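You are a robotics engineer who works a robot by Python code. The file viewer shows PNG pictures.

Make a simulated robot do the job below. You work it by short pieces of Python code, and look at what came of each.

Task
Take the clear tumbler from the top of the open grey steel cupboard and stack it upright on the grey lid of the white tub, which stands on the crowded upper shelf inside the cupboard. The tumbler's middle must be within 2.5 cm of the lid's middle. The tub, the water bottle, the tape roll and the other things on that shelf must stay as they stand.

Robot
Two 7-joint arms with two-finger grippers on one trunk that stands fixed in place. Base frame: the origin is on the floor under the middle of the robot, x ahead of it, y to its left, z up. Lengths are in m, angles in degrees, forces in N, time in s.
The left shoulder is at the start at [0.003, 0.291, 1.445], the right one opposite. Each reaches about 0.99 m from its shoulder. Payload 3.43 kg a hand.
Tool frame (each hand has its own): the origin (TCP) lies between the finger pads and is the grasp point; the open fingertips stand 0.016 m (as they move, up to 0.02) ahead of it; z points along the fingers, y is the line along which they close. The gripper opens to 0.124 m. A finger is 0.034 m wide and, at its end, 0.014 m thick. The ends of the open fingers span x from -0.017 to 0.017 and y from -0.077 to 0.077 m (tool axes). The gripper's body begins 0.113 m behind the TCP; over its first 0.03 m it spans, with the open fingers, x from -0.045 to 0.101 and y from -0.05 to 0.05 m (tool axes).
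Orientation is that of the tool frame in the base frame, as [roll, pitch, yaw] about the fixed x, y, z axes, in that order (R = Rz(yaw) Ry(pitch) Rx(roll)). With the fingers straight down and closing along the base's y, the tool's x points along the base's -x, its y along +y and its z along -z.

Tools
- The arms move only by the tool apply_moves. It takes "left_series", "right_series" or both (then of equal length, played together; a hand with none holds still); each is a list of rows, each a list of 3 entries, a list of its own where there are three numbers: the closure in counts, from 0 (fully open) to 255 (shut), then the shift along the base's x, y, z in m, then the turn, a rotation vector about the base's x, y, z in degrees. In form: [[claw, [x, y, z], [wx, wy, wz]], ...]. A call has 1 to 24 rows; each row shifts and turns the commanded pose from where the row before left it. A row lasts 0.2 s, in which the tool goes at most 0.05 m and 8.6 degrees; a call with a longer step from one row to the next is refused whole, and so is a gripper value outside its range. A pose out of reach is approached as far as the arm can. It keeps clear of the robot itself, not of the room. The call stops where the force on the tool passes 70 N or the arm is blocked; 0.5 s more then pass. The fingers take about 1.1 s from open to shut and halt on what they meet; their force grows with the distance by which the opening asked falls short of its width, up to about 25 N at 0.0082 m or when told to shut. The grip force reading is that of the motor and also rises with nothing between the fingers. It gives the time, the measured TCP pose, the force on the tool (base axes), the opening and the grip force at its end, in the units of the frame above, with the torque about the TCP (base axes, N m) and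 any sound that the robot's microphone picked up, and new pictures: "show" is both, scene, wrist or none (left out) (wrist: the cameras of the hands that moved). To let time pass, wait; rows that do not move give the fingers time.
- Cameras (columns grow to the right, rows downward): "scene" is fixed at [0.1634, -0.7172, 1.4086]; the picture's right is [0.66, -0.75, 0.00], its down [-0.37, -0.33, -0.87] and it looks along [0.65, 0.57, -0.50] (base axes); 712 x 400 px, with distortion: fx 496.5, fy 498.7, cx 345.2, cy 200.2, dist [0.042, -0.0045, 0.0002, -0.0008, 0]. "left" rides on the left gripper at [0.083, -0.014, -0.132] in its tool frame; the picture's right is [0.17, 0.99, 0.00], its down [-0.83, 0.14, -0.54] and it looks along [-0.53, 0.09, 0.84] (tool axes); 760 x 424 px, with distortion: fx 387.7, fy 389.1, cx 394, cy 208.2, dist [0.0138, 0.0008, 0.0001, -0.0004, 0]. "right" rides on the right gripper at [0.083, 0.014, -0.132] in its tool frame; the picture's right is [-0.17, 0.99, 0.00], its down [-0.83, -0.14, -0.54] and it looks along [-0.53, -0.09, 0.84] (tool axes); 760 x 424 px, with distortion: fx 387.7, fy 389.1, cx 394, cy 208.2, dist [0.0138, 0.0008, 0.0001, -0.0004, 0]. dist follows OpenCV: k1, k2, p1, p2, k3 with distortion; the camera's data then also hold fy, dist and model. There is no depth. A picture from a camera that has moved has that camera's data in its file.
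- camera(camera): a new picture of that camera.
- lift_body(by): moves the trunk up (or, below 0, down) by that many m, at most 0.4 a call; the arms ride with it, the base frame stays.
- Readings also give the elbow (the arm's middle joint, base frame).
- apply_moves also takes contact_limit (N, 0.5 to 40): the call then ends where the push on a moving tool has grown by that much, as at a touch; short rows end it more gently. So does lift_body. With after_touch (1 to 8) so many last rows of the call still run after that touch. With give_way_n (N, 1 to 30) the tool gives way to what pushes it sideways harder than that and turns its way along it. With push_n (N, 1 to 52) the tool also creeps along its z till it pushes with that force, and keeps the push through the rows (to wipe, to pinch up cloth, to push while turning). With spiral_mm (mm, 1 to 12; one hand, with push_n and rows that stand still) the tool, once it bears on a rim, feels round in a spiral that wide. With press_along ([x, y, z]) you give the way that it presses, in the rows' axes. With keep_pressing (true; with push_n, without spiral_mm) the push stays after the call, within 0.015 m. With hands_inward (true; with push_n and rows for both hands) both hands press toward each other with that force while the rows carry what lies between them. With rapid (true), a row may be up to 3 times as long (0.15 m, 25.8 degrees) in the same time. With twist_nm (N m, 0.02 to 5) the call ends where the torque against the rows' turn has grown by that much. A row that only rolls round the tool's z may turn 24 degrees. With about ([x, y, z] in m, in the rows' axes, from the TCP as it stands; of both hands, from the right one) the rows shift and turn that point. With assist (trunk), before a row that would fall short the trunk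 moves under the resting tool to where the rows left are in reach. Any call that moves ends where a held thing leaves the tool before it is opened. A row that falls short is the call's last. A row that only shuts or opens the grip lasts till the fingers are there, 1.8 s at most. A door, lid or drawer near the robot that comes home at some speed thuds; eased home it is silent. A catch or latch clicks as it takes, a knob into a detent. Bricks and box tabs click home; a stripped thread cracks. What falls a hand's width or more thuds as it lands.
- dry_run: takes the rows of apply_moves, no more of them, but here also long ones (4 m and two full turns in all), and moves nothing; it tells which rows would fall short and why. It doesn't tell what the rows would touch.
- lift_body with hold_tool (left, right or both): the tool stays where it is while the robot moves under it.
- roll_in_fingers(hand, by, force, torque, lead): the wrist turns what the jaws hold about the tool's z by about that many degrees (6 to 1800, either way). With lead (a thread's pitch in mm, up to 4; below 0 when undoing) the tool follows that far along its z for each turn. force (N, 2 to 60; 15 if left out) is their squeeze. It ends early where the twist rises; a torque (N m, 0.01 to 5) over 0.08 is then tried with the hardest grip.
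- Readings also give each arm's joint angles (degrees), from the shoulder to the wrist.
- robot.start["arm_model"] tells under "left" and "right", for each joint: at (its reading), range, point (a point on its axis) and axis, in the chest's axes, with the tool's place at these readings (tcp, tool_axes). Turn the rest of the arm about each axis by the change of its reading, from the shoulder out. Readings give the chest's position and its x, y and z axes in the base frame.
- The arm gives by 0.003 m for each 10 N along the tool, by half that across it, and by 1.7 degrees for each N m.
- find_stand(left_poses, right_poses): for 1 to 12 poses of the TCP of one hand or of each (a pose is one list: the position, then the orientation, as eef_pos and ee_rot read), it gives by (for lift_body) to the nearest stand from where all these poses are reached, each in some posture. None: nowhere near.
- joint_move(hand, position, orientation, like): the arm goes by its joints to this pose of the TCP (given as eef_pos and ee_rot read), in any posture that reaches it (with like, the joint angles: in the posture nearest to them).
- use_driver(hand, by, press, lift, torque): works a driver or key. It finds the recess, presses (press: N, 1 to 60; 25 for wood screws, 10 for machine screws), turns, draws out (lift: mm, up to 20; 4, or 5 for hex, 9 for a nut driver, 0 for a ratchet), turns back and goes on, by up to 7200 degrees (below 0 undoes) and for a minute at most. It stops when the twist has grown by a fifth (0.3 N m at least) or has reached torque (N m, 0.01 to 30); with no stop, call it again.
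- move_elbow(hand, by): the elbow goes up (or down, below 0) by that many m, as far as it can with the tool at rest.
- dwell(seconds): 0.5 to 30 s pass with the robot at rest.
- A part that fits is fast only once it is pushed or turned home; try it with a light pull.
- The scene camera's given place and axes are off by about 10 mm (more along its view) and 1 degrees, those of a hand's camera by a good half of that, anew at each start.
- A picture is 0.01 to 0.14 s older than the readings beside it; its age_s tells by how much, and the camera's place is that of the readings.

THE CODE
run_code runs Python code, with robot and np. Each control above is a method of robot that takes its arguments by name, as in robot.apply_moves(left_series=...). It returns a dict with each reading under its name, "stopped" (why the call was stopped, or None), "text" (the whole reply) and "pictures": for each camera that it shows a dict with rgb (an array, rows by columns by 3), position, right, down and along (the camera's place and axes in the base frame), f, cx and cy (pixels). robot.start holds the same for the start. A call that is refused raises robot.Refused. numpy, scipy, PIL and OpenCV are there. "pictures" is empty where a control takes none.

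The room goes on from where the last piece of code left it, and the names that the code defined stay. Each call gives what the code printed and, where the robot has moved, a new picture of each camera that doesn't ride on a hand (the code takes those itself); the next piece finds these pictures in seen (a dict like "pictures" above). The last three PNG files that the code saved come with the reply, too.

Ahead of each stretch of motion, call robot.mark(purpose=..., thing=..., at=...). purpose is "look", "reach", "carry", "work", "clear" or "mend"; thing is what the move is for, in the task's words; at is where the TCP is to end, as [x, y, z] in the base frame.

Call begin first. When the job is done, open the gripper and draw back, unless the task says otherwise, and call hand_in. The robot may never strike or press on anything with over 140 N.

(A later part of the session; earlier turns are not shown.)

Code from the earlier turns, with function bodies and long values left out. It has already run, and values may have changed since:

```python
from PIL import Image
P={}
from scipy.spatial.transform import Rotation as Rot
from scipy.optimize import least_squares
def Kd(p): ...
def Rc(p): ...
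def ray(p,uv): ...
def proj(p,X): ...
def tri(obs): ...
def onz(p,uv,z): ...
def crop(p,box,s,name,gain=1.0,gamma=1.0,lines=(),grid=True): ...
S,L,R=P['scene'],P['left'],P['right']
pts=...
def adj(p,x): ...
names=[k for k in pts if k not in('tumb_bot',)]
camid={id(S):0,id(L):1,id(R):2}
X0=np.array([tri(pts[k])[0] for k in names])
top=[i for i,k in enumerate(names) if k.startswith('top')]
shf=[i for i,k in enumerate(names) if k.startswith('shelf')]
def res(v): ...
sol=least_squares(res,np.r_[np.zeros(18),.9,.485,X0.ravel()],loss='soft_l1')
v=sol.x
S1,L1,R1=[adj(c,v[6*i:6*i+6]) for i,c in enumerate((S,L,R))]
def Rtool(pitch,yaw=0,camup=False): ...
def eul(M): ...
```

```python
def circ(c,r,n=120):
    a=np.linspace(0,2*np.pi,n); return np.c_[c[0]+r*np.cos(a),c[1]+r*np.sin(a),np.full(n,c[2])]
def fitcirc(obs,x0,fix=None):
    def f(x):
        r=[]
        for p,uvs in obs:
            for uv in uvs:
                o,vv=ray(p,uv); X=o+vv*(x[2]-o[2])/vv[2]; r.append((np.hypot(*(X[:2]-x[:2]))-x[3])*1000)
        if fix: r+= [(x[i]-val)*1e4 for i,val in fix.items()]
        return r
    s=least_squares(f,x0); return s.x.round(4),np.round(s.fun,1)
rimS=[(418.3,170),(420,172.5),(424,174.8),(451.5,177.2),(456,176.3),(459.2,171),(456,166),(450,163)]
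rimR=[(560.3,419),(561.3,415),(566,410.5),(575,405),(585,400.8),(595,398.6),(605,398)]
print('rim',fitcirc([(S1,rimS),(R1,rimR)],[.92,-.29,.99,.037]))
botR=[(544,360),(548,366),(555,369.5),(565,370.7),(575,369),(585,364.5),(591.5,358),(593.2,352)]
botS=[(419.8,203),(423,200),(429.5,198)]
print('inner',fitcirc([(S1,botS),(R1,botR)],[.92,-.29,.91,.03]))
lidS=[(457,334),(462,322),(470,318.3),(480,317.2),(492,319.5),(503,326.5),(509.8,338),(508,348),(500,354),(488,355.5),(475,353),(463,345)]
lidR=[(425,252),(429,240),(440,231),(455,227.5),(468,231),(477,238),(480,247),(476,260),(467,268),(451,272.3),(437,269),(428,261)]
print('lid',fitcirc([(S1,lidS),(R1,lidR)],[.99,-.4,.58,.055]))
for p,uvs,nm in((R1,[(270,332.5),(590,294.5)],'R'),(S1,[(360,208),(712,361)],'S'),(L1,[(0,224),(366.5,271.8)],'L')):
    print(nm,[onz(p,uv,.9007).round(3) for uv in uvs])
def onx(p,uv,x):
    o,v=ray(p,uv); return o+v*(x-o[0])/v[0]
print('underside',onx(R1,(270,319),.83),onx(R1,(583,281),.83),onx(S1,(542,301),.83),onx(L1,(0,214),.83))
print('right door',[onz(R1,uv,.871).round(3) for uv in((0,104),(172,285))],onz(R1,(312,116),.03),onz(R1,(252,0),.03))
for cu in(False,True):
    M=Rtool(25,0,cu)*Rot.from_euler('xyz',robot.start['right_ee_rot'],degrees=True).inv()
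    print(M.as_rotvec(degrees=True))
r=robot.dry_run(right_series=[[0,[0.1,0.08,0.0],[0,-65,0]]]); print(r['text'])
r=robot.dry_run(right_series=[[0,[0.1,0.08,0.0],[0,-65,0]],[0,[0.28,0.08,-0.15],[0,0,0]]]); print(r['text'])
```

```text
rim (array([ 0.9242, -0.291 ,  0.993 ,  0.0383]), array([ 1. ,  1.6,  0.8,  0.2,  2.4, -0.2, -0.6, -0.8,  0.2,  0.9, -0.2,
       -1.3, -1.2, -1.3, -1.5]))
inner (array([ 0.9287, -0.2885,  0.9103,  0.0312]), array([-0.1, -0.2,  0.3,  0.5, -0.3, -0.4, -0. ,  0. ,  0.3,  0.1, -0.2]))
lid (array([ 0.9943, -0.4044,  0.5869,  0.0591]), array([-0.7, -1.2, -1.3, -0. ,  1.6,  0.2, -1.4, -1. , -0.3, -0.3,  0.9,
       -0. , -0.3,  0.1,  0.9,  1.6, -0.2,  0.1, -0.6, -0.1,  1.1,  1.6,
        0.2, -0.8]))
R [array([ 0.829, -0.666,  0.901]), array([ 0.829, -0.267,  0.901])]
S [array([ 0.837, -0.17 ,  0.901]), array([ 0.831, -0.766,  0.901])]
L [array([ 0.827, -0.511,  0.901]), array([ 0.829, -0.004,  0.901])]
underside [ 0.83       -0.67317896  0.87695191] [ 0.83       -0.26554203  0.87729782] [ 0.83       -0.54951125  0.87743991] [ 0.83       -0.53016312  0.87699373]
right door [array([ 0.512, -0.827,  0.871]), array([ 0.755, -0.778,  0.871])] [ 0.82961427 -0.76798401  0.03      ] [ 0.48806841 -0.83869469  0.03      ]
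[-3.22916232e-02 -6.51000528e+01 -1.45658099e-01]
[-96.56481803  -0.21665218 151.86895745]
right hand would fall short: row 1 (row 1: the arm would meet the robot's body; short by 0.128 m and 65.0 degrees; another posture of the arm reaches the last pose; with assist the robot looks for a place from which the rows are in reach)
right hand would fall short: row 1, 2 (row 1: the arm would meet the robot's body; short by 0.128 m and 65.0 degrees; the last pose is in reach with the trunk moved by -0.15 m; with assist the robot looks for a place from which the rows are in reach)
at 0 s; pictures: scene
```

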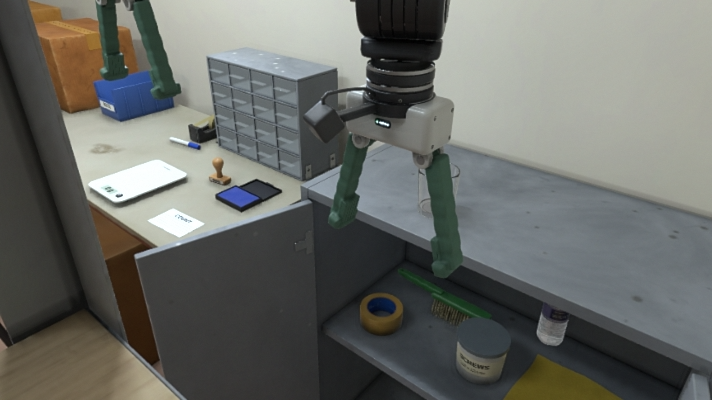

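```python
AM=robot.start['arm_model']
def fk(hand,q,cp,ca):
    m=AM[hand]; Rm=np.eye(3); t=np.zeros(3); ptsj=[]
    for i in range(7):
        p=np.array(m['point'][i]); a=np.array(m['axis'][i]); a=a/np.linalg.norm(a)
        ptsj.append(Rm@p+t)
        Ri=Rot.from_rotvec(a*np.radians(q[i]-m['at'][i])).as_matrix()
        t=t+Rm@(p-Ri@p); Rm=Rm@Ri
    tcp=Rm@np.array(m['tcp'])+t; T=Rm@np.array(m['tool_axes']).T
    C=np.array(ca).T
    return np.array([C@p+cp for p in ptsj]),C@tcp+cp,C@T
cp0=np.array(robot.start['chest position']); ca0=np.array(robot.start['chest axes'])
for h in('left','right'):
    J,t,T=fk(h,robot.start[h+'_joint angles'],cp0,ca0); print(J.round(3),t.round(3),T.round(2))
def ik(hand,pos,M,cp,ca,q0,w=0.0005):
    lo,hi=np.array(AM[hand]['range']).T
    def f(q):
        J,t,T=fk(hand,q,cp,ca)
        return np.r_[(t-pos)*100,Rot.from_matrix(T@M.as_matrix().T).as_rotvec()*30,w*(q-q0)]
    s=least_squares(f,np.clip(q0,lo+.1,hi-.1),bounds=(lo,hi)); return s.x,np.linalg.norm(s.fun[:6])
p0=np.array(robot.start['right_eef_pos']); M0=Rot.from_euler('xyz',robot.start['right_ee_rot'],degrees=True)
def rows_to(pa,Ma,pb,Mb,n,claw=0):
    d=(np.array(pb)-pa)/n; w=(Mb*Ma.inv()).as_rotvec(degrees=True)/n
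    return [[claw,[float(x) for x in d],[float(x) for x in w]] for _ in range(n)]
for tgt in([.78,-.29,1.27],[.80,-.29,1.15],[.78,-.33,1.2],[.82,-.29,1.25]):
  for cu in (False,True):
    n=10 if not cu else 22
    r=robot.dry_run(right_series=rows_to(p0,M0,tgt,Rtool(25,0,cu),n)); print(tgt,cu,r['text'])
    q=np.array(robot.start['right_joint angles'])
    w=(Rtool(25,0,cu)*M0.inv()).as_rotvec()
    for s in np.linspace(0,1,11)[1:]:
        q,e=ik('right',p0+(np.array(tgt)-p0)*s,Rot.from_rotvec(w*s)*M0,cp0,ca0,q,0.005)
    print('   ',q.round(0),round(e,3),fk('right',q,cp0,ca0)[0][3].round(3))
```

```text
[[ 0.003  0.216  1.444]
 [ 0.003  0.29   1.444]
 [ 0.114  0.281  1.477]
 [ 0.37   0.226  1.546]
 [ 0.486 -0.025  1.528]
 [ 0.512 -0.017  1.453]
 [ 0.512 -0.017  1.398]] [ 0.513 -0.017  1.208] [[-1.  0.  0.]
 [ 0.  1. -0.]
 [-0. -0. -1.]]
[[ 0.003 -0.217  1.444]
 [ 0.003 -0.292  1.444]
 [ 0.115 -0.264  1.451]
 [ 0.384 -0.231  1.461]
 [ 0.537 -0.46   1.433]
 [ 0.543 -0.457  1.353]
 [ 0.543 -0.457  1.298]] [ 0.543 -0.457  1.108] [[-1.  0. -0.]
 [ 0.  1.  0.]
 [ 0.  0. -1.]]
[0.78, -0.29, 1.27] False right hand would fall short: row 1, 2, 3, 4, 5, 6, 7, 8, 9, 10 (row 1: the arm would meet the robot's body; short by 0.033 m and 7.0 degrees; another posture of the arm reaches the last pose; with assist the robot looks for a place from which the rows are in reach)
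    [ 126.  -23.  147.   91.   19.  -33. -154.] 1.034 [ 0.331 -0.157  1.599]
[0.78, -0.29, 1.27] True right hand would fall short: row 1, 2, 3, 4, 5, 6, 7, 8, 9, 10, 11, 12, 13, 14, 15, 16, 17, 18, 19, 20, 21, 22 (row 1: the arm would meet the robot's body; short by 0.015 m and 8.0 degrees; another posture of the arm reaches the last pose; with assist the robot looks for a place from which the rows are in reach)
    [  46.    3.   -3.   92.   -4.  -66. -172.] 0.006 [ 0.269 -0.313  1.166]
[0.8, -0.29, 1.15] False right hand would fall short: row 1, 2, 3, 4, 5, 6, 7, 8, 9, 10 (row 1: the arm would meet the robot's body; short by 0.031 m and 7.0 degrees; another posture of the arm reaches the last pose; with assist the robot looks for a place from which the rows are in reach)
    [ 110.  -23.  147.   81.    6.  -37. -145.] 0.001 [ 0.361 -0.158  1.503]
[0.8, -0.29, 1.15] True right hand would fall short: row 1, 2, 3, 4, 5, 6, 7, 8, 9, 10, 11, 12, 13, 14, 15, 16, 17, 18, 19, 20, 21, 22 (row 1: the arm would meet the robot's body; short by 0.014 m and 8.0 degrees; another posture of the arm reaches the last pose; with assist the robot looks for a place from which the rows are in reach)
    [  40.    4.   -6.   81.   -1.  -49. -172.] 0.003 [ 0.241 -0.318  1.141]
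[0.78, -0.33, 1.2] False right hand would fall short: row 1, 2, 3, 4, 5, 6, 7, 8, 9, 10 (row 1: the arm would meet the robot's body; short by 0.028 m and 7.0 degrees; another posture of the arm reaches the last pose; with assist the robot looks for a place from which the rows are in reach)
    [ 115.  -23.  141.   88.   16.  -40. -148.] 0.001 [ 0.354 -0.16   1.538]
[0.78, -0.33, 1.2] True right hand would fall short: row 1, 2, 3, 4, 5, 6, 7, 8, 9, 10, 11, 12, 13, 14, 15, 16, 17, 18, 19, 20, 21, 22 (row 1: the arm would meet the robot's body; short by 0.013 m and 8.0 degrees; another posture of the arm reaches the last pose; with assist the robot looks for a place from which the rows are in reach)
    [  40.    4.    3.   89.  -10.  -57. -172.] 0.005 [ 0.241 -0.323  1.142]
[0.82, -0.29, 1.25] False right hand would fall short: row 1, 2, 3, 4, 5, 6, 7, 8, 9, 10 (row 1: the arm would meet the robot's body; short by 0.035 m and 7.0 degrees; another posture of the arm reaches the last pose; with assist the robot looks for a place from which the rows are in reach)
    [ 120.  -23.  145.   81.   14.  -29. -148.] 0.001 [ 0.345 -0.158  1.564]
[0.82, -0.29, 1.25] True right hand would fall short: row 1, 2, 3, 4, 5, 6, 7, 8, 9, 10, 11, 12, 13, 14, 15, 16, 17, 18, 19, 20, 21, 22 (row 1: the arm would meet the robot's body; short by 0.016 m and 8.0 degrees; another posture of the arm reaches the last pose; with assist the robot looks for a place from which the rows are in reach)
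    [  49.    4.   -4.   82.   -3.  -59. -172.] 0.004 [ 0.286 -0.313  1.183]
at 0 s; pictures: scene
```

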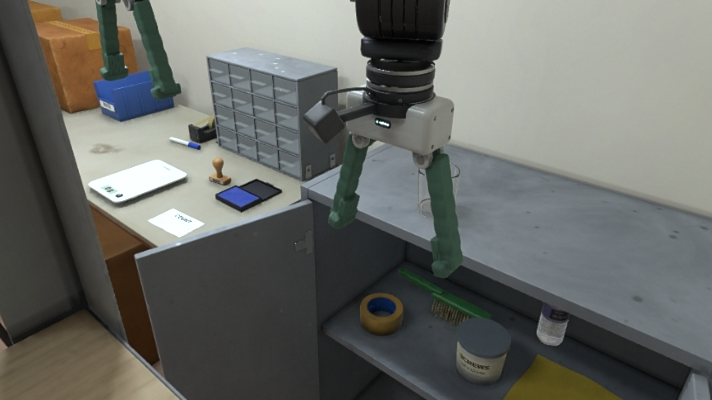

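```python
for d,w in(([.03,0,0],[0,0,0]),([0,.03,0],[0,0,0]),([0,-.03,0],[0,0,0]),([0,0,.03],[0,0,0]),([0,0,-.03],[0,0,0]),([0,0,0],[0,-7,0]),([.03,0,0],[0,-7,0])):
    print(d,w,robot.dry_run(right_series=[[0,d,w]])['text'])
for d,w in(([-.1,.3,.1],[0,0,0]),([0,.3,0],[0,0,0]),([-.05,.3,.2],[0,0,0]),([0,.15,.2],[0,0,0]),([0.1,.3,.2],[0,-60,0])):
    print('L',d,w,robot.dry_run(left_series=[[0,d,w]])['text'])
qr0=np.array(robot.start['right_joint angles'])
for tgt in([.78,-.29,1.27],[.78,-.29,1.12]):
    q,e=ik('right',np.array(tgt),Rtool(25),cp0,ca0,np.array([46,3,-3,92,-4,-66,8.]),0.005); print(q.round(1),e)
    for s in np.linspace(0,1,9):
        J,t,T=fk('right',qr0+(q-qr0)*s,cp0,ca0); print('  ',J[3].round(2),J[4].round(2),t.round(2),T[:,2].round(2),T[:,0].round(2))
```

```text
[0.03, 0, 0] [0, 0, 0] every row is in reach
[0, 0.03, 0] [0, 0, 0] right hand would fall short: row 1 (row 1: the arm would meet the robot's body; short by 0.03 m and 0.0 degrees; another posture of the arm reaches the last pose; with assist the robot looks for a place from which the rows are in reach)
[0, -0.03, 0] [0, 0, 0] every row is in reach
[0, 0, 0.03] [0, 0, 0] right hand would fall short: row 1 (row 1: the arm would meet the robot's body; short by 0.03 m and 0.0 degrees; another posture of the arm reaches the last pose; with assist the robot looks for a place from which the rows are in reach)
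[0, 0, -0.03] [0, 0, 0] every row is in reach
[0, 0, 0] [0, -7, 0] right hand would fall short: row 1 (row 1: the arm would meet the robot's body; short by 0.0 m and 7.0 degrees; another posture of the arm reaches the last pose; with assist the robot looks for a place from which the rows are in reach)
[0.03, 0, 0] [0, -7, 0] every row is in reach
L [-0.1, 0.3, 0.1] [0, 0, 0] every row is in reach
L [0, 0.3, 0] [0, 0, 0] every row is in reach
L [-0.05, 0.3, 0.2] [0, 0, 0] every row is in reach
L [0, 0.15, 0.2] [0, 0, 0] every row is in reach
L [0.1, 0.3, 0.2] [0, -60, 0] every row is in reach
[ 45.6   3.3  -2.8  92.3  -4.3 -66.    7.8] 6.252492983960551e-05
   [ 0.38 -0.23  1.46] [ 0.54 -0.46  1.43] [ 0.54 -0.46  1.11] [-0.  0. -1.] [-1.  0.  0.]
   [ 0.39 -0.25  1.42] [ 0.52 -0.49  1.44] [ 0.56 -0.59  1.13] [ 0.14 -0.32 -0.94] [-0.91  0.34 -0.25]
   [ 0.38 -0.26  1.38] [ 0.51 -0.5   1.44] [ 0.58 -0.7   1.2 ] [ 0.27 -0.6  -0.76] [-0.69  0.43 -0.58]
   [ 0.38 -0.27  1.35] [ 0.51 -0.49  1.44] [ 0.62 -0.75  1.29] [ 0.41 -0.76 -0.5 ] [-0.45  0.31 -0.84]
   [ 0.36 -0.28  1.31] [ 0.51 -0.47  1.44] [ 0.66 -0.74  1.38] [ 0.59 -0.77 -0.26] [-0.24  0.14 -0.96]
   [ 0.35 -0.29  1.27] [ 0.51 -0.44  1.43] [ 0.72 -0.67  1.43] [ 0.77 -0.63 -0.1 ] [-0.1   0.03 -0.99]
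   [ 0.33 -0.3   1.23] [ 0.51 -0.4   1.41] [ 0.78 -0.55  1.44] [ 0.91 -0.41 -0.08] [-0.08  0.01 -1.  ]
   [ 0.3 -0.3  1.2] [ 0.51 -0.35  1.37] [ 0.8  -0.42  1.38] [ 0.96 -0.17 -0.21] [-0.21  0.02 -0.98]
   [ 0.27 -0.31  1.17] [ 0.5  -0.3   1.32] [ 0.78 -0.29  1.27] [ 0.91  0.   -0.42] [-0.42 -0.   -0.91]
[ 35.6   4.   -5.   83.   -0.4 -46.6   6.8] 0.001980885780152127
   [ 0.38 -0.23  1.46] [ 0.54 -0.46  1.43] [ 0.54 -0.46  1.11] [-0.  0. -1.] [-1.  0.  0.]
   [ 0.39 -0.25  1.41] [ 0.53 -0.48  1.42] [ 0.55 -0.59  1.12] [ 0.08 -0.33 -0.94] [-0.92  0.34 -0.2 ]
   [ 0.38 -0.26  1.37] [ 0.52 -0.49  1.42] [ 0.56 -0.7   1.17] [ 0.17 -0.62 -0.77] [-0.75  0.43 -0.51]
   [ 0.37 -0.27  1.32] [ 0.52 -0.49  1.41] [ 0.6  -0.76  1.25] [ 0.29 -0.8  -0.52] [-0.55  0.3  -0.78]
   [ 0.35 -0.28  1.28] [ 0.52 -0.47  1.39] [ 0.65 -0.75  1.31] [ 0.47 -0.84 -0.28] [-0.36  0.11 -0.93]
   [ 0.33 -0.29  1.23] [ 0.53 -0.44  1.36] [ 0.72 -0.69  1.35] [ 0.67 -0.73 -0.12] [-0.21 -0.03 -0.98]
   [ 0.3  -0.3   1.19] [ 0.52 -0.39  1.32] [ 0.78 -0.57  1.33] [ 0.85 -0.51 -0.09] [-0.15 -0.07 -0.99]
   [ 0.26 -0.31  1.16] [ 0.51 -0.35  1.26] [ 0.81 -0.43  1.25] [ 0.95 -0.25 -0.21] [-0.22 -0.03 -0.97]
   [ 0.22 -0.32  1.12] [ 0.48 -0.3   1.19] [ 0.78 -0.29  1.12] [ 0.91  0.   -0.42] [-0.42 -0.   -0.91]
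at 0 s; pictures: scene
```

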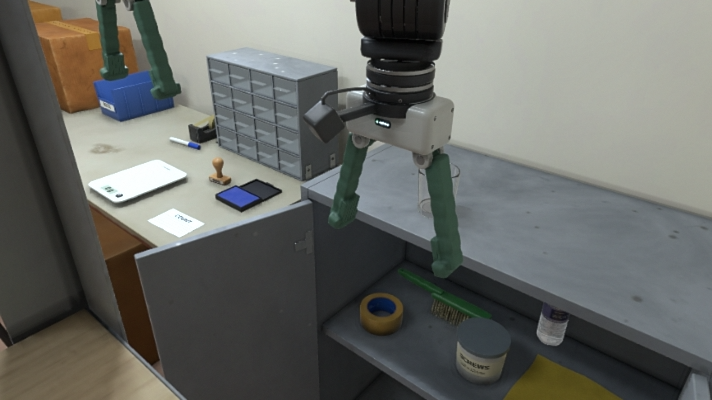

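```python
print('ink',tri([(S1,(242,211)),(L1,(486,230.5))]),'paper',tri([(S1,(180.5,238)),(L1,(527,148.5))]))
zd=tri([(S1,(180.5,238)),(L1,(527,148.5))])[0][2]
print('desk',[onz(L1,uv,zd).round(3) for uv in((487,107),(760,152),(412,355))],'wheels',onz(L1,(645,0),0.03).round(2),onz(L1,(757,20),0.03).round(2))
def path_rows(ps,Ms,claw=0):
    cl=claw if hasattr(claw,'__len__') else [claw]*(len(ps)-1)
    return [[int(cl[i]),[float(x) for x in ps[i+1]-ps[i]],[float(x) for x in (Ms[i+1]*Ms[i].inv()).as_rotvec(degrees=True)]] for i in range(len(ps)-1)]
def bez(cs,n):
    out=[]
    for s in np.linspace(0,1,n+1):
        c=[np.array(x,float) for x in cs]
        while len(c)>1: c=[c[i]*(1-s)+c[i+1]*s for i in range(len(c)-1)]
        out.append(c[0])
    return out
def slerp(Ma,Mb,n):
    w=(Mb*Ma.inv()).as_rotvec(); return [Rot.from_rotvec(w*s)*Ma for s in np.linspace(0,1,n+1)]
for end in([.80,-.29,1.27],[.80,-.29,1.12],[.8,-.35,1.2]):
  for mid in([.76,-.47,1.1],[.78,-.55,1.1]):
    rows=path_rows(bez([p0,mid,end],12),slerp(M0,Rtool(25),12))
    print(end,mid,robot.dry_run(right_series=rows)['text'])
```

```text
ink (array([0.8225, 0.2113, 0.7531]), [0.0003, 0.0003]) paper (array([0.6534, 0.2308, 0.7481]), [0.0002, 0.0002])
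desk [array([0.597, 0.145, 0.748]), array([0.595, 0.61 , 0.748]), array([1.208, 0.147, 0.748])] wheels [0.41 0.72 0.03] [0.4  1.08 0.03]
[0.8, -0.29, 1.27] [0.76, -0.47, 1.1] right hand would fall short: row 5, 7, 8, 9, 10, 11, 12 (row 5: the arm would meet the robot's body; short by 0.028 m and 5.0 degrees; another posture of the arm reaches the last pose; with assist the robot looks for a place from which the rows are in reach)
[0.8, -0.29, 1.27] [0.78, -0.55, 1.1] right hand would fall short: row 7, 8, 9, 10, 11, 12 (row 7: the arm would meet the robot's body; short by 0.026 m and 5.0 degrees; another posture of the arm reaches the last pose; with assist the robot looks for a place from which the rows are in reach)
[0.8, -0.29, 1.12] [0.76, -0.47, 1.1] right hand would fall short: row 6, 7, 8, 9, 10, 11, 12 (row 6: the arm would meet the robot's body; short by 0.026 m and 5.0 degrees; another posture of the arm reaches the last pose; with assist the robot looks for a place from which the rows are in reach)
[0.8, -0.29, 1.12] [0.78, -0.55, 1.1] right hand would fall short: row 9, 10, 11, 12 (row 9: the arm would meet the robot's body; short by 0.028 m and 5.0 degrees; another posture of the arm reaches the last pose; with assist the robot looks for a place from which the rows are in reach)
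[0.8, -0.35, 1.2] [0.76, -0.47, 1.1] right hand would fall short: row 6, 8, 9, 10, 11, 12 (row 6: the arm would meet the robot's body; short by 0.025 m and 5.0 degrees; another posture of the arm reaches the last pose; with assist the robot looks for a place from which the rows are in reach)
[0.8, -0.35, 1.2] [0.78, -0.55, 1.1] right hand would fall short: row 9, 10, 11, 12 (row 9: the arm would meet the robot's body; short by 0.025 m and 5.0 degrees; another posture of the arm reaches the last pose; with assist the robot looks for a place from which the rows are in reach)
at 0 s; pictures: scene
```

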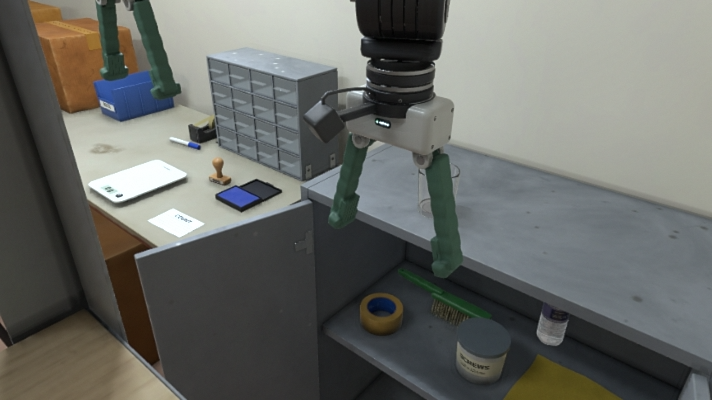

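```python
def show(r):
    print('stopped:',r['stopped']); print(r['text'])
pl=np.array(robot.start['left_eef_pos']); park=np.array([.50,.22,1.36])
rows=rows_to(pl,M0,park,M0,6)
d=robot.dry_run(left_series=rows); print(d['text'])
if 'every row' in d['text']:
    robot.mark(purpose='clear',thing='open cupboard door (idle left hand out of its way)',at=park.tolist())
    r=robot.apply_moves(left_series=rows); show(r)
    tgt=[.79,-.29,1.26]
    q,e=ik('right',np.array(tgt),Rtool(25),cp0,ca0,np.array([46,3,-3,92,-4,-66,8.]),0.005)
    robot.mark(purpose='reach',thing='clear tumbler',at=[.926,-.29,.95])
    try:
        r=robot.joint_move(hand='right',position=tgt,orientation=eul(Rtool(25)),like=[float(x) for x in q.round(1)]); show(r)
    except robot.Refused as ex: print('refused',ex)
```

```text
every row is in reach
stopped: None
time_s: 2.5
left_eef_pos: [0.4971, 0.2228, 1.3626]
left_ee_rot: [180.0, -0.2, 180.0]
left_contact_force: [0.2, 0.2, 0.4]
left_torque: [0.0, -0.03, 0.0]
left_grip_width: 0.124
left_finger_force: 0.1
left_joint angles: [142.6, 21.7, -123.0, 92.8, -75.6, 41.3, 153.8]
left_elbow: [0.272, 0.4113, 1.6979]
right_eef_pos: [0.5444, -0.4565, 1.1081]
right_ee_rot: [179.9, -0.1, -179.9]
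right_contact_force: [0.1, -1.0, 0.2]
right_torque: [0.01, -0.01, 0.01]
right_grip_width: 0.124
right_finger_force: 0.0
right_joint angles: [99.7, -13.6, 98.0, 76.9, 83.6, 4.6, -153.2]
right_elbow: [0.3861, -0.2323, 1.4605]
left joints allow a turn about the tool's z of: [330.0, -20.0]
trunk travel left (down, up): [-0.591, 0.0]
chest position: [-0.0167, -0.0006, 1.4471]
chest axes: [[0.9934, 0.0, -0.1145], [0.0, 1.0, 0.0001], [0.1145, -0.0001, 0.9934]]
stopped: stopped (right hand): the arm was blocked (upper arm on something outside); the commanded pose is now the measured one
time_s: 12.3
left_eef_pos: [0.4976, 0.2295, 1.3621]
left_ee_rot: [-179.7, -0.1, 179.9]
left_contact_force: [0.9, 0.2, -0.4]
left_torque: [-0.02, -0.01, -0.02]
left_grip_width: 0.124
left_finger_force: 0.1
left_joint angles: [143.4, 21.5, -123.9, 93.1, -74.6, 41.9, 154.2]
left_elbow: [0.2667, 0.4081, 1.7012]
right_eef_pos: [0.7976, -0.2835, 1.2771]
right_ee_rot: [-176.1, 64.9, -178.8]
right_contact_force: [-0.6, -0.8, -0.9]
right_torque: [0.02, -0.02, 0.08]
right_grip_width: 0.124
right_finger_force: 0.0
right_joint angles: [63.3, 30.4, -40.4, 86.9, -29.5, -58.5, 71.5]
right_elbow: [0.3045, -0.4686, 1.2758]
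the right upper arm leant on something, up to 75 N
trunk travel left (down, up): [-0.591, 0.0]
chest position: [-0.0171, 0.0053, 1.4465]
chest axes: [[0.9932, -0.0005, -0.116], [0.0, 1.0, -0.0037], [0.116, 0.0037, 0.9932]]
hardest press of base, trunk or arm so far: 60 N
stops so far: 1
stopped (right hand): the arm was blocked (upper arm on something outside); the commanded pose is now the measured one
at 12 s; hardest press of base, trunk or arm so far: 60 N; pictures: scene
```

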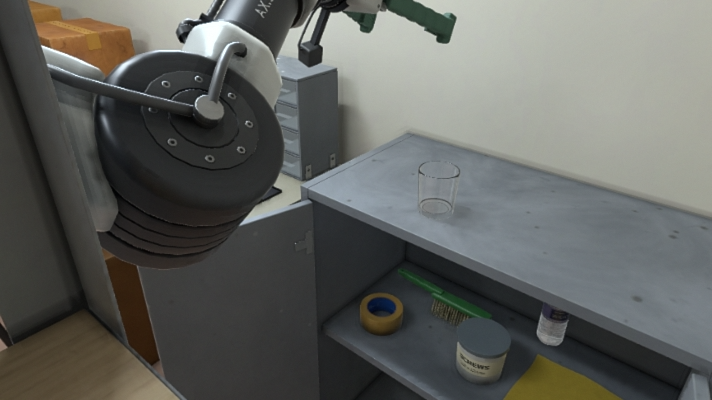

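```python
rj=r
q=np.array(rj['right_joint angles']); cp=np.array(rj['chest position']); ca=np.array(rj['chest axes'])
J,t,T=fk('right',q,cp,ca); print(J.round(3),t.round(3))
Mn=Rot.from_matrix(T)
lo,hi=np.array(AM['right']['range']).T
qq=q.copy()
for z in np.arange(J[3][2]-.01,1.15,-.015):
    def f(x):
        Jx,tx,Tx=fk('right',x,cp,ca)
        return np.r_[(tx-t)*100,Rot.from_matrix(Tx@T.T).as_rotvec()*30,(Jx[3][2]-z)*30]
    qq=least_squares(f,qq,bounds=(lo,hi)).x
    print(qq.round(0),fk('right',qq,cp,ca)[0][3].round(3))
for h in(.15,.18,.2): print([onz(S1,uv,1.4086-h).round(3) for uv in((8,343),(85,305),(127,345),(187,400))])
crop(seen['scene'],(0,0,360,400),3,'a.png',gamma=.7)
```

```text
[[ 0.003 -0.211  1.445]
 [ 0.003 -0.286  1.445]
 [ 0.086 -0.344  1.391]
 [ 0.302 -0.463  1.278]
 [ 0.525 -0.334  1.38 ]
 [ 0.575 -0.271  1.38 ]
 [ 0.624 -0.274  1.356]] [ 0.796 -0.283  1.276]
[ 62.  29. -37.  87. -28. -59.  68.] [ 0.301 -0.456  1.268]
[ 59.  27. -33.  87. -26. -61.  62.] [ 0.298 -0.444  1.253]
[ 57.  24. -29.  87. -23. -62.  55.] [ 0.295 -0.43   1.238]
[ 54.  21. -25.  88. -20. -63.  47.] [ 0.292 -0.413  1.223]
[ 52.  17. -20.  88. -15. -64.  38.] [ 0.289 -0.391  1.208]
[ 50.  12. -15.  88.  -8. -65.  25.] [ 0.285 -0.361  1.193]
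[ 48.   0.  -5.  88.  10. -65.  -5.] [ 0.282 -0.286  1.178]
[ 48.   0.  -4.  88.  10. -65.  -5.] [ 0.281 -0.285  1.177]
[array([ 0.188, -0.514,  1.259]), array([ 0.218, -0.515,  1.259]), array([ 0.218, -0.552,  1.259]), array([ 0.218, -0.593,  1.259])]
[array([ 0.192, -0.474,  1.229]), array([ 0.229, -0.475,  1.229]), array([ 0.228, -0.519,  1.229]), array([ 0.229, -0.569,  1.229])]
[array([ 0.196, -0.447,  1.209]), array([ 0.236, -0.448,  1.209]), array([ 0.235, -0.497,  1.209]), array([ 0.236, -0.552,  1.209])]
at 12 s; hardest press of base, trunk or arm so far: 60 N; pictures: a.png
```

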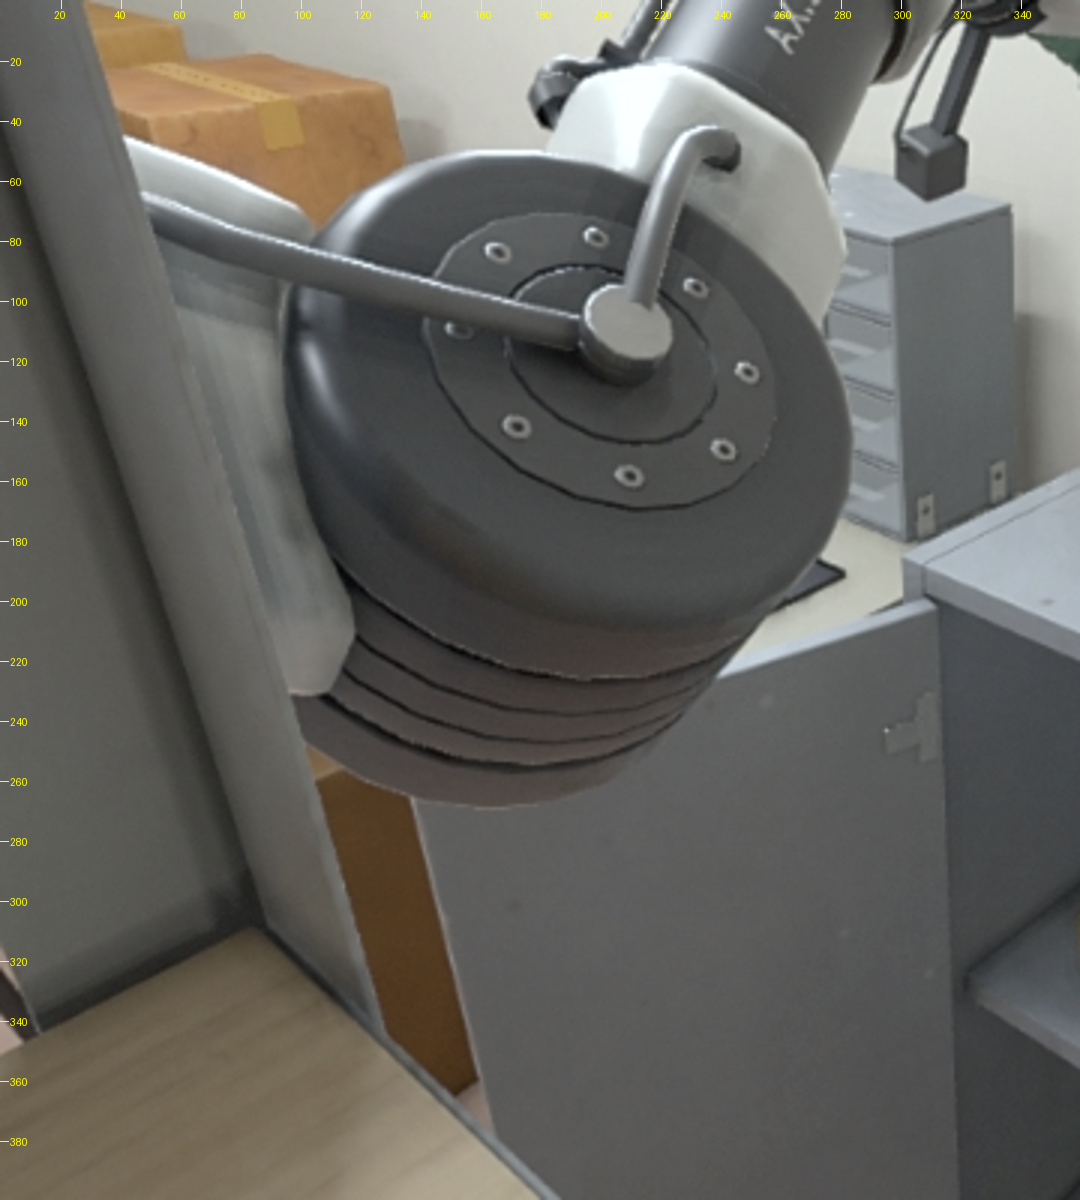

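```python
robot.mark(purpose='mend',thing='right elbow off the rack post',at=rj['right_eef_pos'])
r=robot.move_elbow(hand='right',by=-0.095); show(r)
p=robot.camera(camera='right')['pictures']['right']
Image.fromarray(p['rgb'][::-1,::-1]).resize((1520,848),Image.LANCZOS).save('a.png')
```

```text
stopped: None
time_s: 14.1
left_eef_pos: [0.4981, 0.2223, 1.3637]
left_ee_rot: [180.0, 0.0, -179.9]
left_contact_force: [0.4, -0.6, -0.2]
left_torque: [0.0, 0.01, -0.03]
left_grip_width: 0.124
left_finger_force: 0.1
left_joint angles: [143.5, 21.5, -123.9, 93.1, -74.7, 41.9, 154.1]
left_elbow: [0.2704, 0.407, 1.7025]
right_eef_pos: [0.7981, -0.2867, 1.2772]
right_ee_rot: [-176.7, 64.9, -179.3]
right_contact_force: [-0.3, 0.0, 0.4]
right_torque: [-0.04, -0.01, 0.0]
right_grip_width: 0.124
right_finger_force: 0.1
right_joint angles: [49.6, 9.8, -12.5, 88.3, -3.8, -65.3, 18.4]
right_elbow: [0.2848, -0.3498, 1.1874]
the right upper arm leant on something, up to 25 N
trunk travel left (down, up): [-0.591, 0.0]
chest position: [-0.0164, 0.0009, 1.4458]
chest axes: [[0.9931, 0.0, -0.1173], [0.0, 1.0, 0.0002], [0.1173, -0.0002, 0.9931]]
hardest press of base, trunk or arm so far: 60 N
stops so far: 1
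at 14 s; hardest press of base, trunk or arm so far: 60 N; pictures: scene, a.png
```

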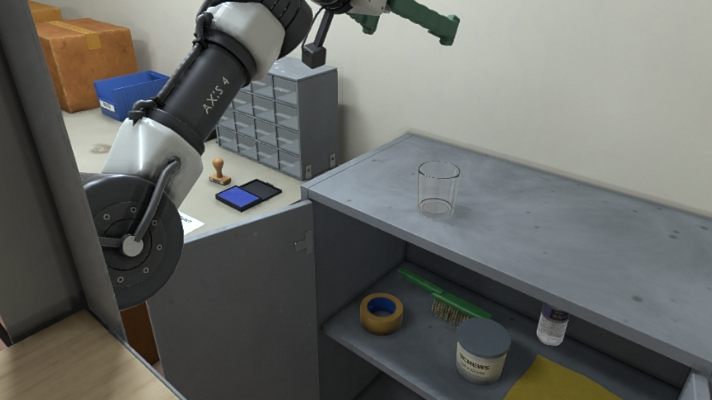

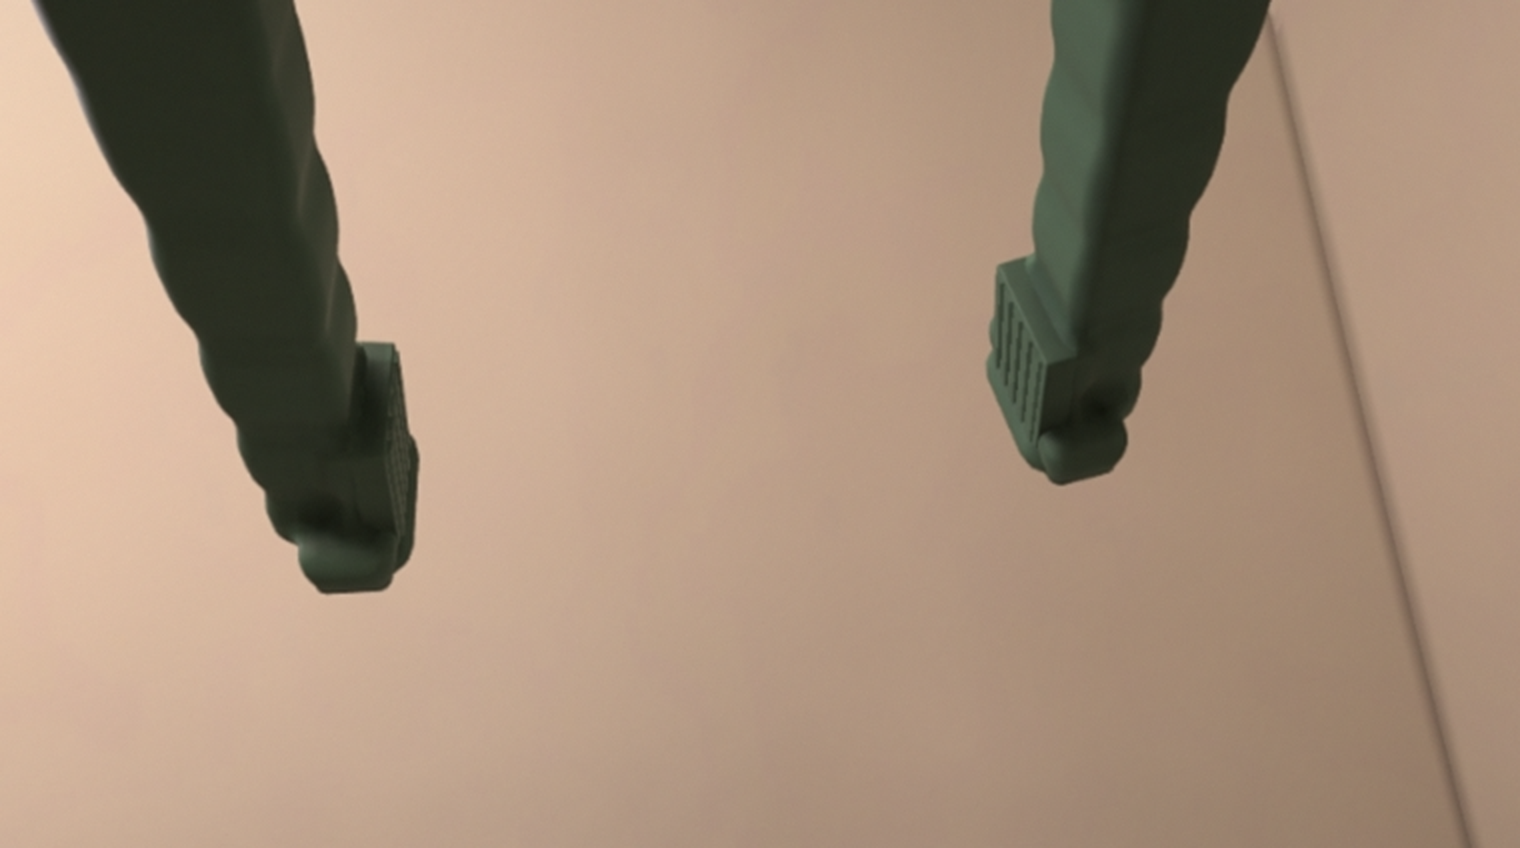

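```python
def brief(r):
    for k in('stopped','time_s','right_eef_pos','right_ee_rot','right_contact_force','right_torque','right_grip_width','right_finger_force','right_joint angles','right_elbow','left_eef_pos','left_ee_rot','left_elbow','trunk travel left (down, up)','chest position'):
        print(k,r.get(k))
    print('chest pitch',np.degrees(np.arcsin(-r['chest axes'][0][2])).round(1))
    for l in r['text'].split('\n'):
        if any(w in l for w in('leant','sound','hardest','stops','short','touch','heard')): print('>>',l)
    J,t,T=fk('right',r['right_joint angles'],np.array(r['chest position']),r['chest axes']); print('shoulder',J[1].round(3),'j5',J[4].round(3))
robot.mark(purpose='reach',thing='clear tumbler',at=[.926,-.29,.95])
r=robot.lift_body(by=-0.12); brief(r)
```

```text
stopped None
time_s 16.1
right_eef_pos [0.7965, -0.2875, 1.1592]
right_ee_rot [-176.6, 64.8, -179.1]
right_contact_force [0.9, -0.7, 0.5]
right_torque [0.03, 0.04, 0.01]
right_grip_width 0.124
right_finger_force 0.0
right_joint angles [61.1, 8.3, -9.6, 103.9, 0.8, -74.2, 11.3]
right_elbow [0.3208, -0.3434, 1.0223]
left_eef_pos [0.4969, 0.223, 1.2435]
left_ee_rot [-179.9, 0.0, -179.9]
left_elbow [0.3249, 0.4555, 1.5588]
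trunk travel left (down, up) [-0.471, 0.12]
chest position [0.0522, -0.0005, 1.3265]
chest pitch 25.7
>> hardest press of base, trunk or arm so far: 60 N
>> stops so far: 1
shoulder [ 0.07  -0.291  1.318] j5 [ 0.522 -0.291  1.205]
at 16 s; hardest press of base, trunk or arm so far: 60 N; pictures: scene
```

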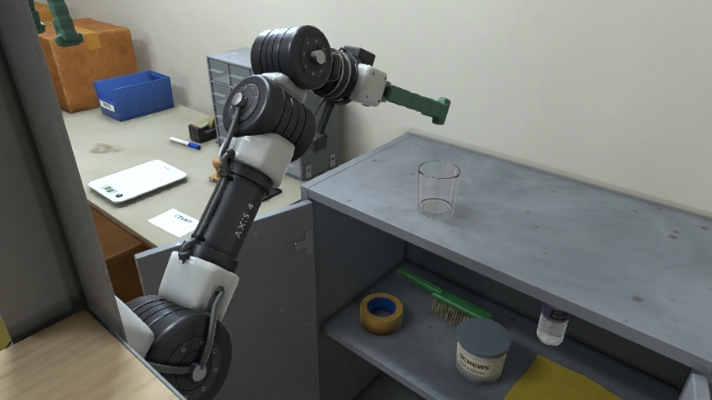

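```python
print(r['left_joint angles'])
r1=r
J,t,T=fk('left',r['left_joint angles'],np.array(r['chest position']),r['chest axes']); print(J.round(3))
Sn=dict(S1); Sn['rgb']=seen['scene']['rgb']
crop(Sn,(400,150,480,230),12,'a.png',lines=[circ([.926,-.29,.993],.039),circ([.926,-.29,.9007],.034)])
crop(Sn,(400,150,480,230),12,'b.png')
```

```text
[160.7, 29.8, -109.4, 106.7, -83.7, 38.0, 162.3]
[[0.07  0.216 1.318]
 [0.07  0.291 1.318]
 [0.141 0.348 1.389]
 [0.324 0.455 1.557]
 [0.449 0.208 1.554]
 [0.496 0.223 1.491]
 [0.496 0.223 1.436]]
at 16 s; hardest press of base, trunk or arm so far: 60 N; pictures: a.png, b.png
```

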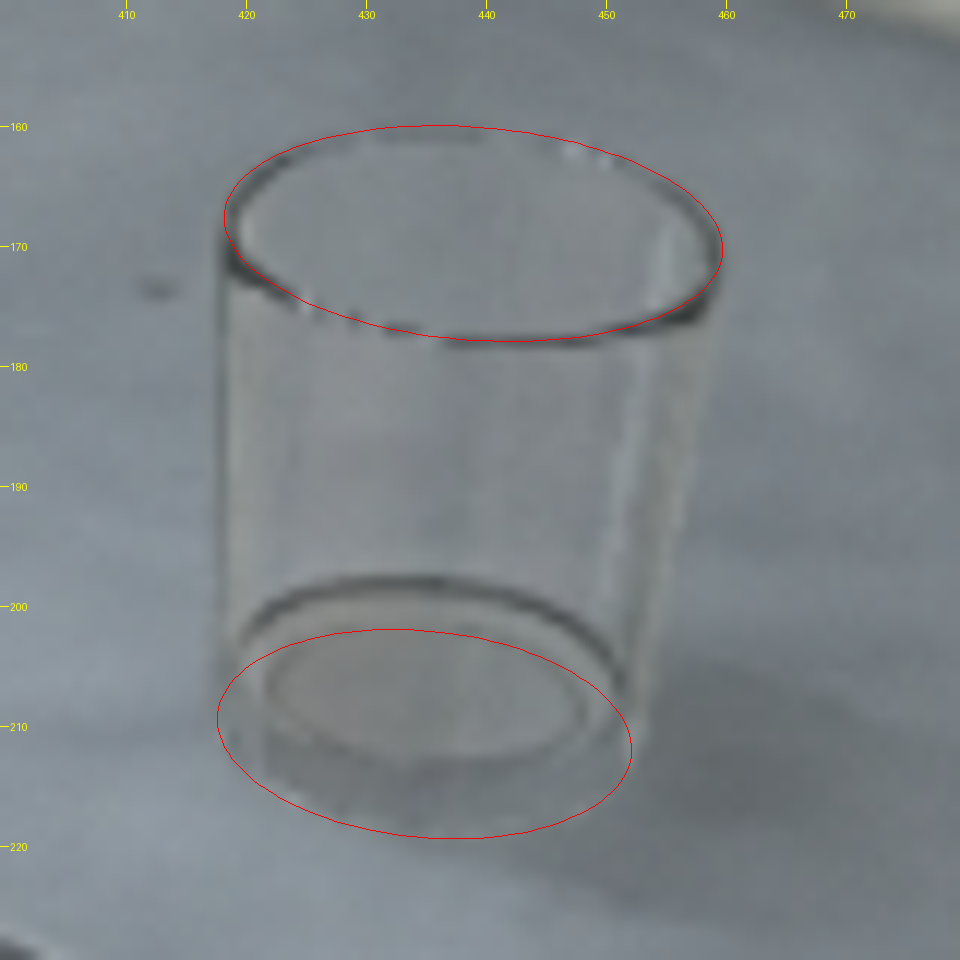

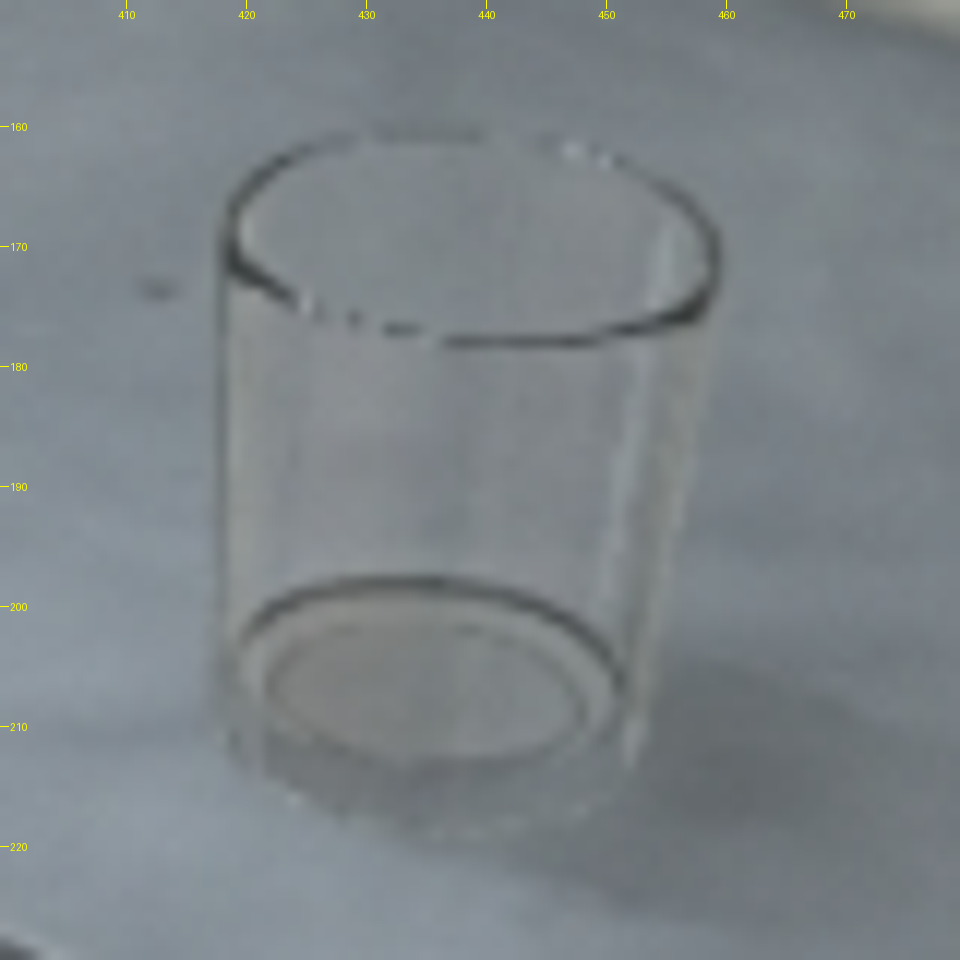

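```python
r=robot.lift_body(by=-0.15); brief(r); r2=r
print(r['left_joint angles'])
pR2=robot.camera(camera='right')['pictures']['right']
# hand camera correction, carried in the tool frame
def corr_hand(p):
    A0=Rc(R); A=Rc(p); G=A.T@A0   # rotation from the start pose to this one
    x=np.r_[G@v[12:15],G@v[15:18]]
    return adj(p,x)
R2=corr_hand(pR2)
crop(R2,(0,0,760,424),2,'a.png',lines=[circ([.926,-.29,.993],.039),circ([.926,-.29,.9007],.034)])
```

```text
stopped None
time_s 18.6
right_eef_pos [0.796, -0.2879, 1.0083]
right_ee_rot [-176.4, 65.4, -178.9]
right_contact_force [-0.2, 0.0, 0.0]
right_torque [-0.01, -0.01, 0.01]
right_grip_width 0.124
right_finger_force 0.2
right_joint angles [66.5, 8.7, -9.8, 109.5, 3.2, -75.7, 9.4]
right_elbow [0.3249, -0.343, 0.8609]
left_eef_pos [0.4972, 0.2237, 1.0945]
left_ee_rot [180.0, -0.1, -179.9]
left_elbow [0.3461, 0.4682, 1.4055]
trunk travel left (down, up) [-0.321, 0.27]
chest position [0.0816, -0.0001, 1.1818]
chest pitch 34.6
>> hardest press of base, trunk or arm so far: 60 N
>> stops so far: 1
shoulder [ 0.098 -0.291  1.17 ] j5 [ 0.524 -0.289  1.049]
[169.6, 32.0, -106.6, 112.6, -83.8, 38.0, 167.0]
at 19 s; hardest press of base, trunk or arm so far: 60 N; pictures: scene, a.png
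```

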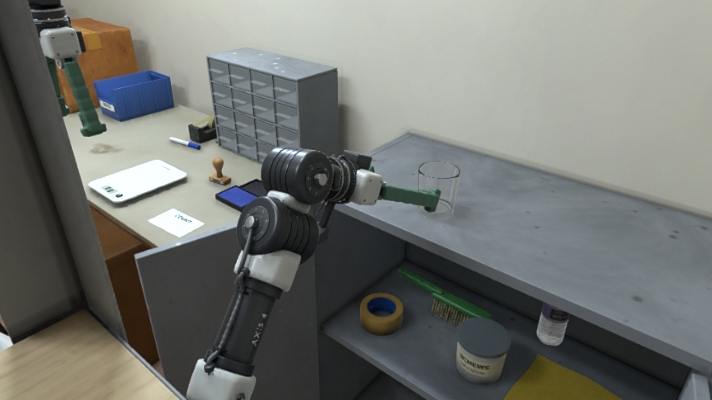

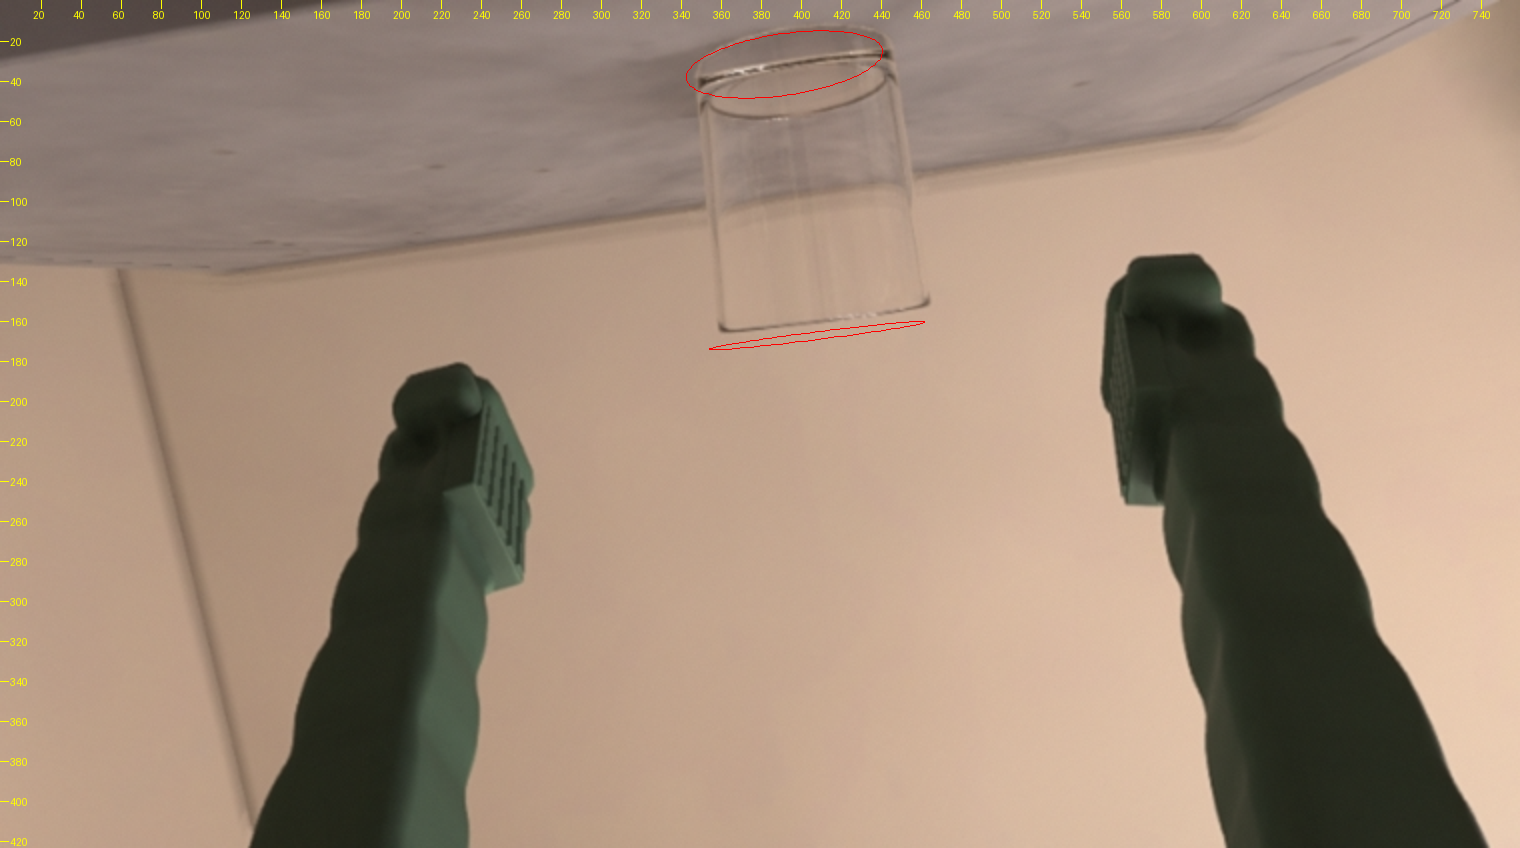

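```python
top_obs={'topspotA':(112,75.3),'topspotB':(217.5,82.3),'topspotC':(270.5,84.4),'topspotE':(540,41.2),'topspotF':(672,20)}
Xs=dict(zip(names,v[20:].reshape(-1,3)))
for k,uv in top_obs.items(): print(k,proj(R2,Xs[k])[0].round(1),uv)
crop(pR2,(320,0,490,180),6,'a.png')
crop(pR2,(80,0,760,140),2,'b.png',gain=1.3,gamma=1.3)
```

```text
topspotA [104.4  80.6] (112, 75.3)
topspotB [212.8  87.4] (217.5, 82.3)
topspotC [266.9  89.1] (270.5, 84.4)
topspotE [539.4  45.7] (540, 41.2)
topspotF [671.4  24.5] (672, 20)
at 19 s; hardest press of base, trunk or arm so far: 60 N; pictures: a.png, b.png
```

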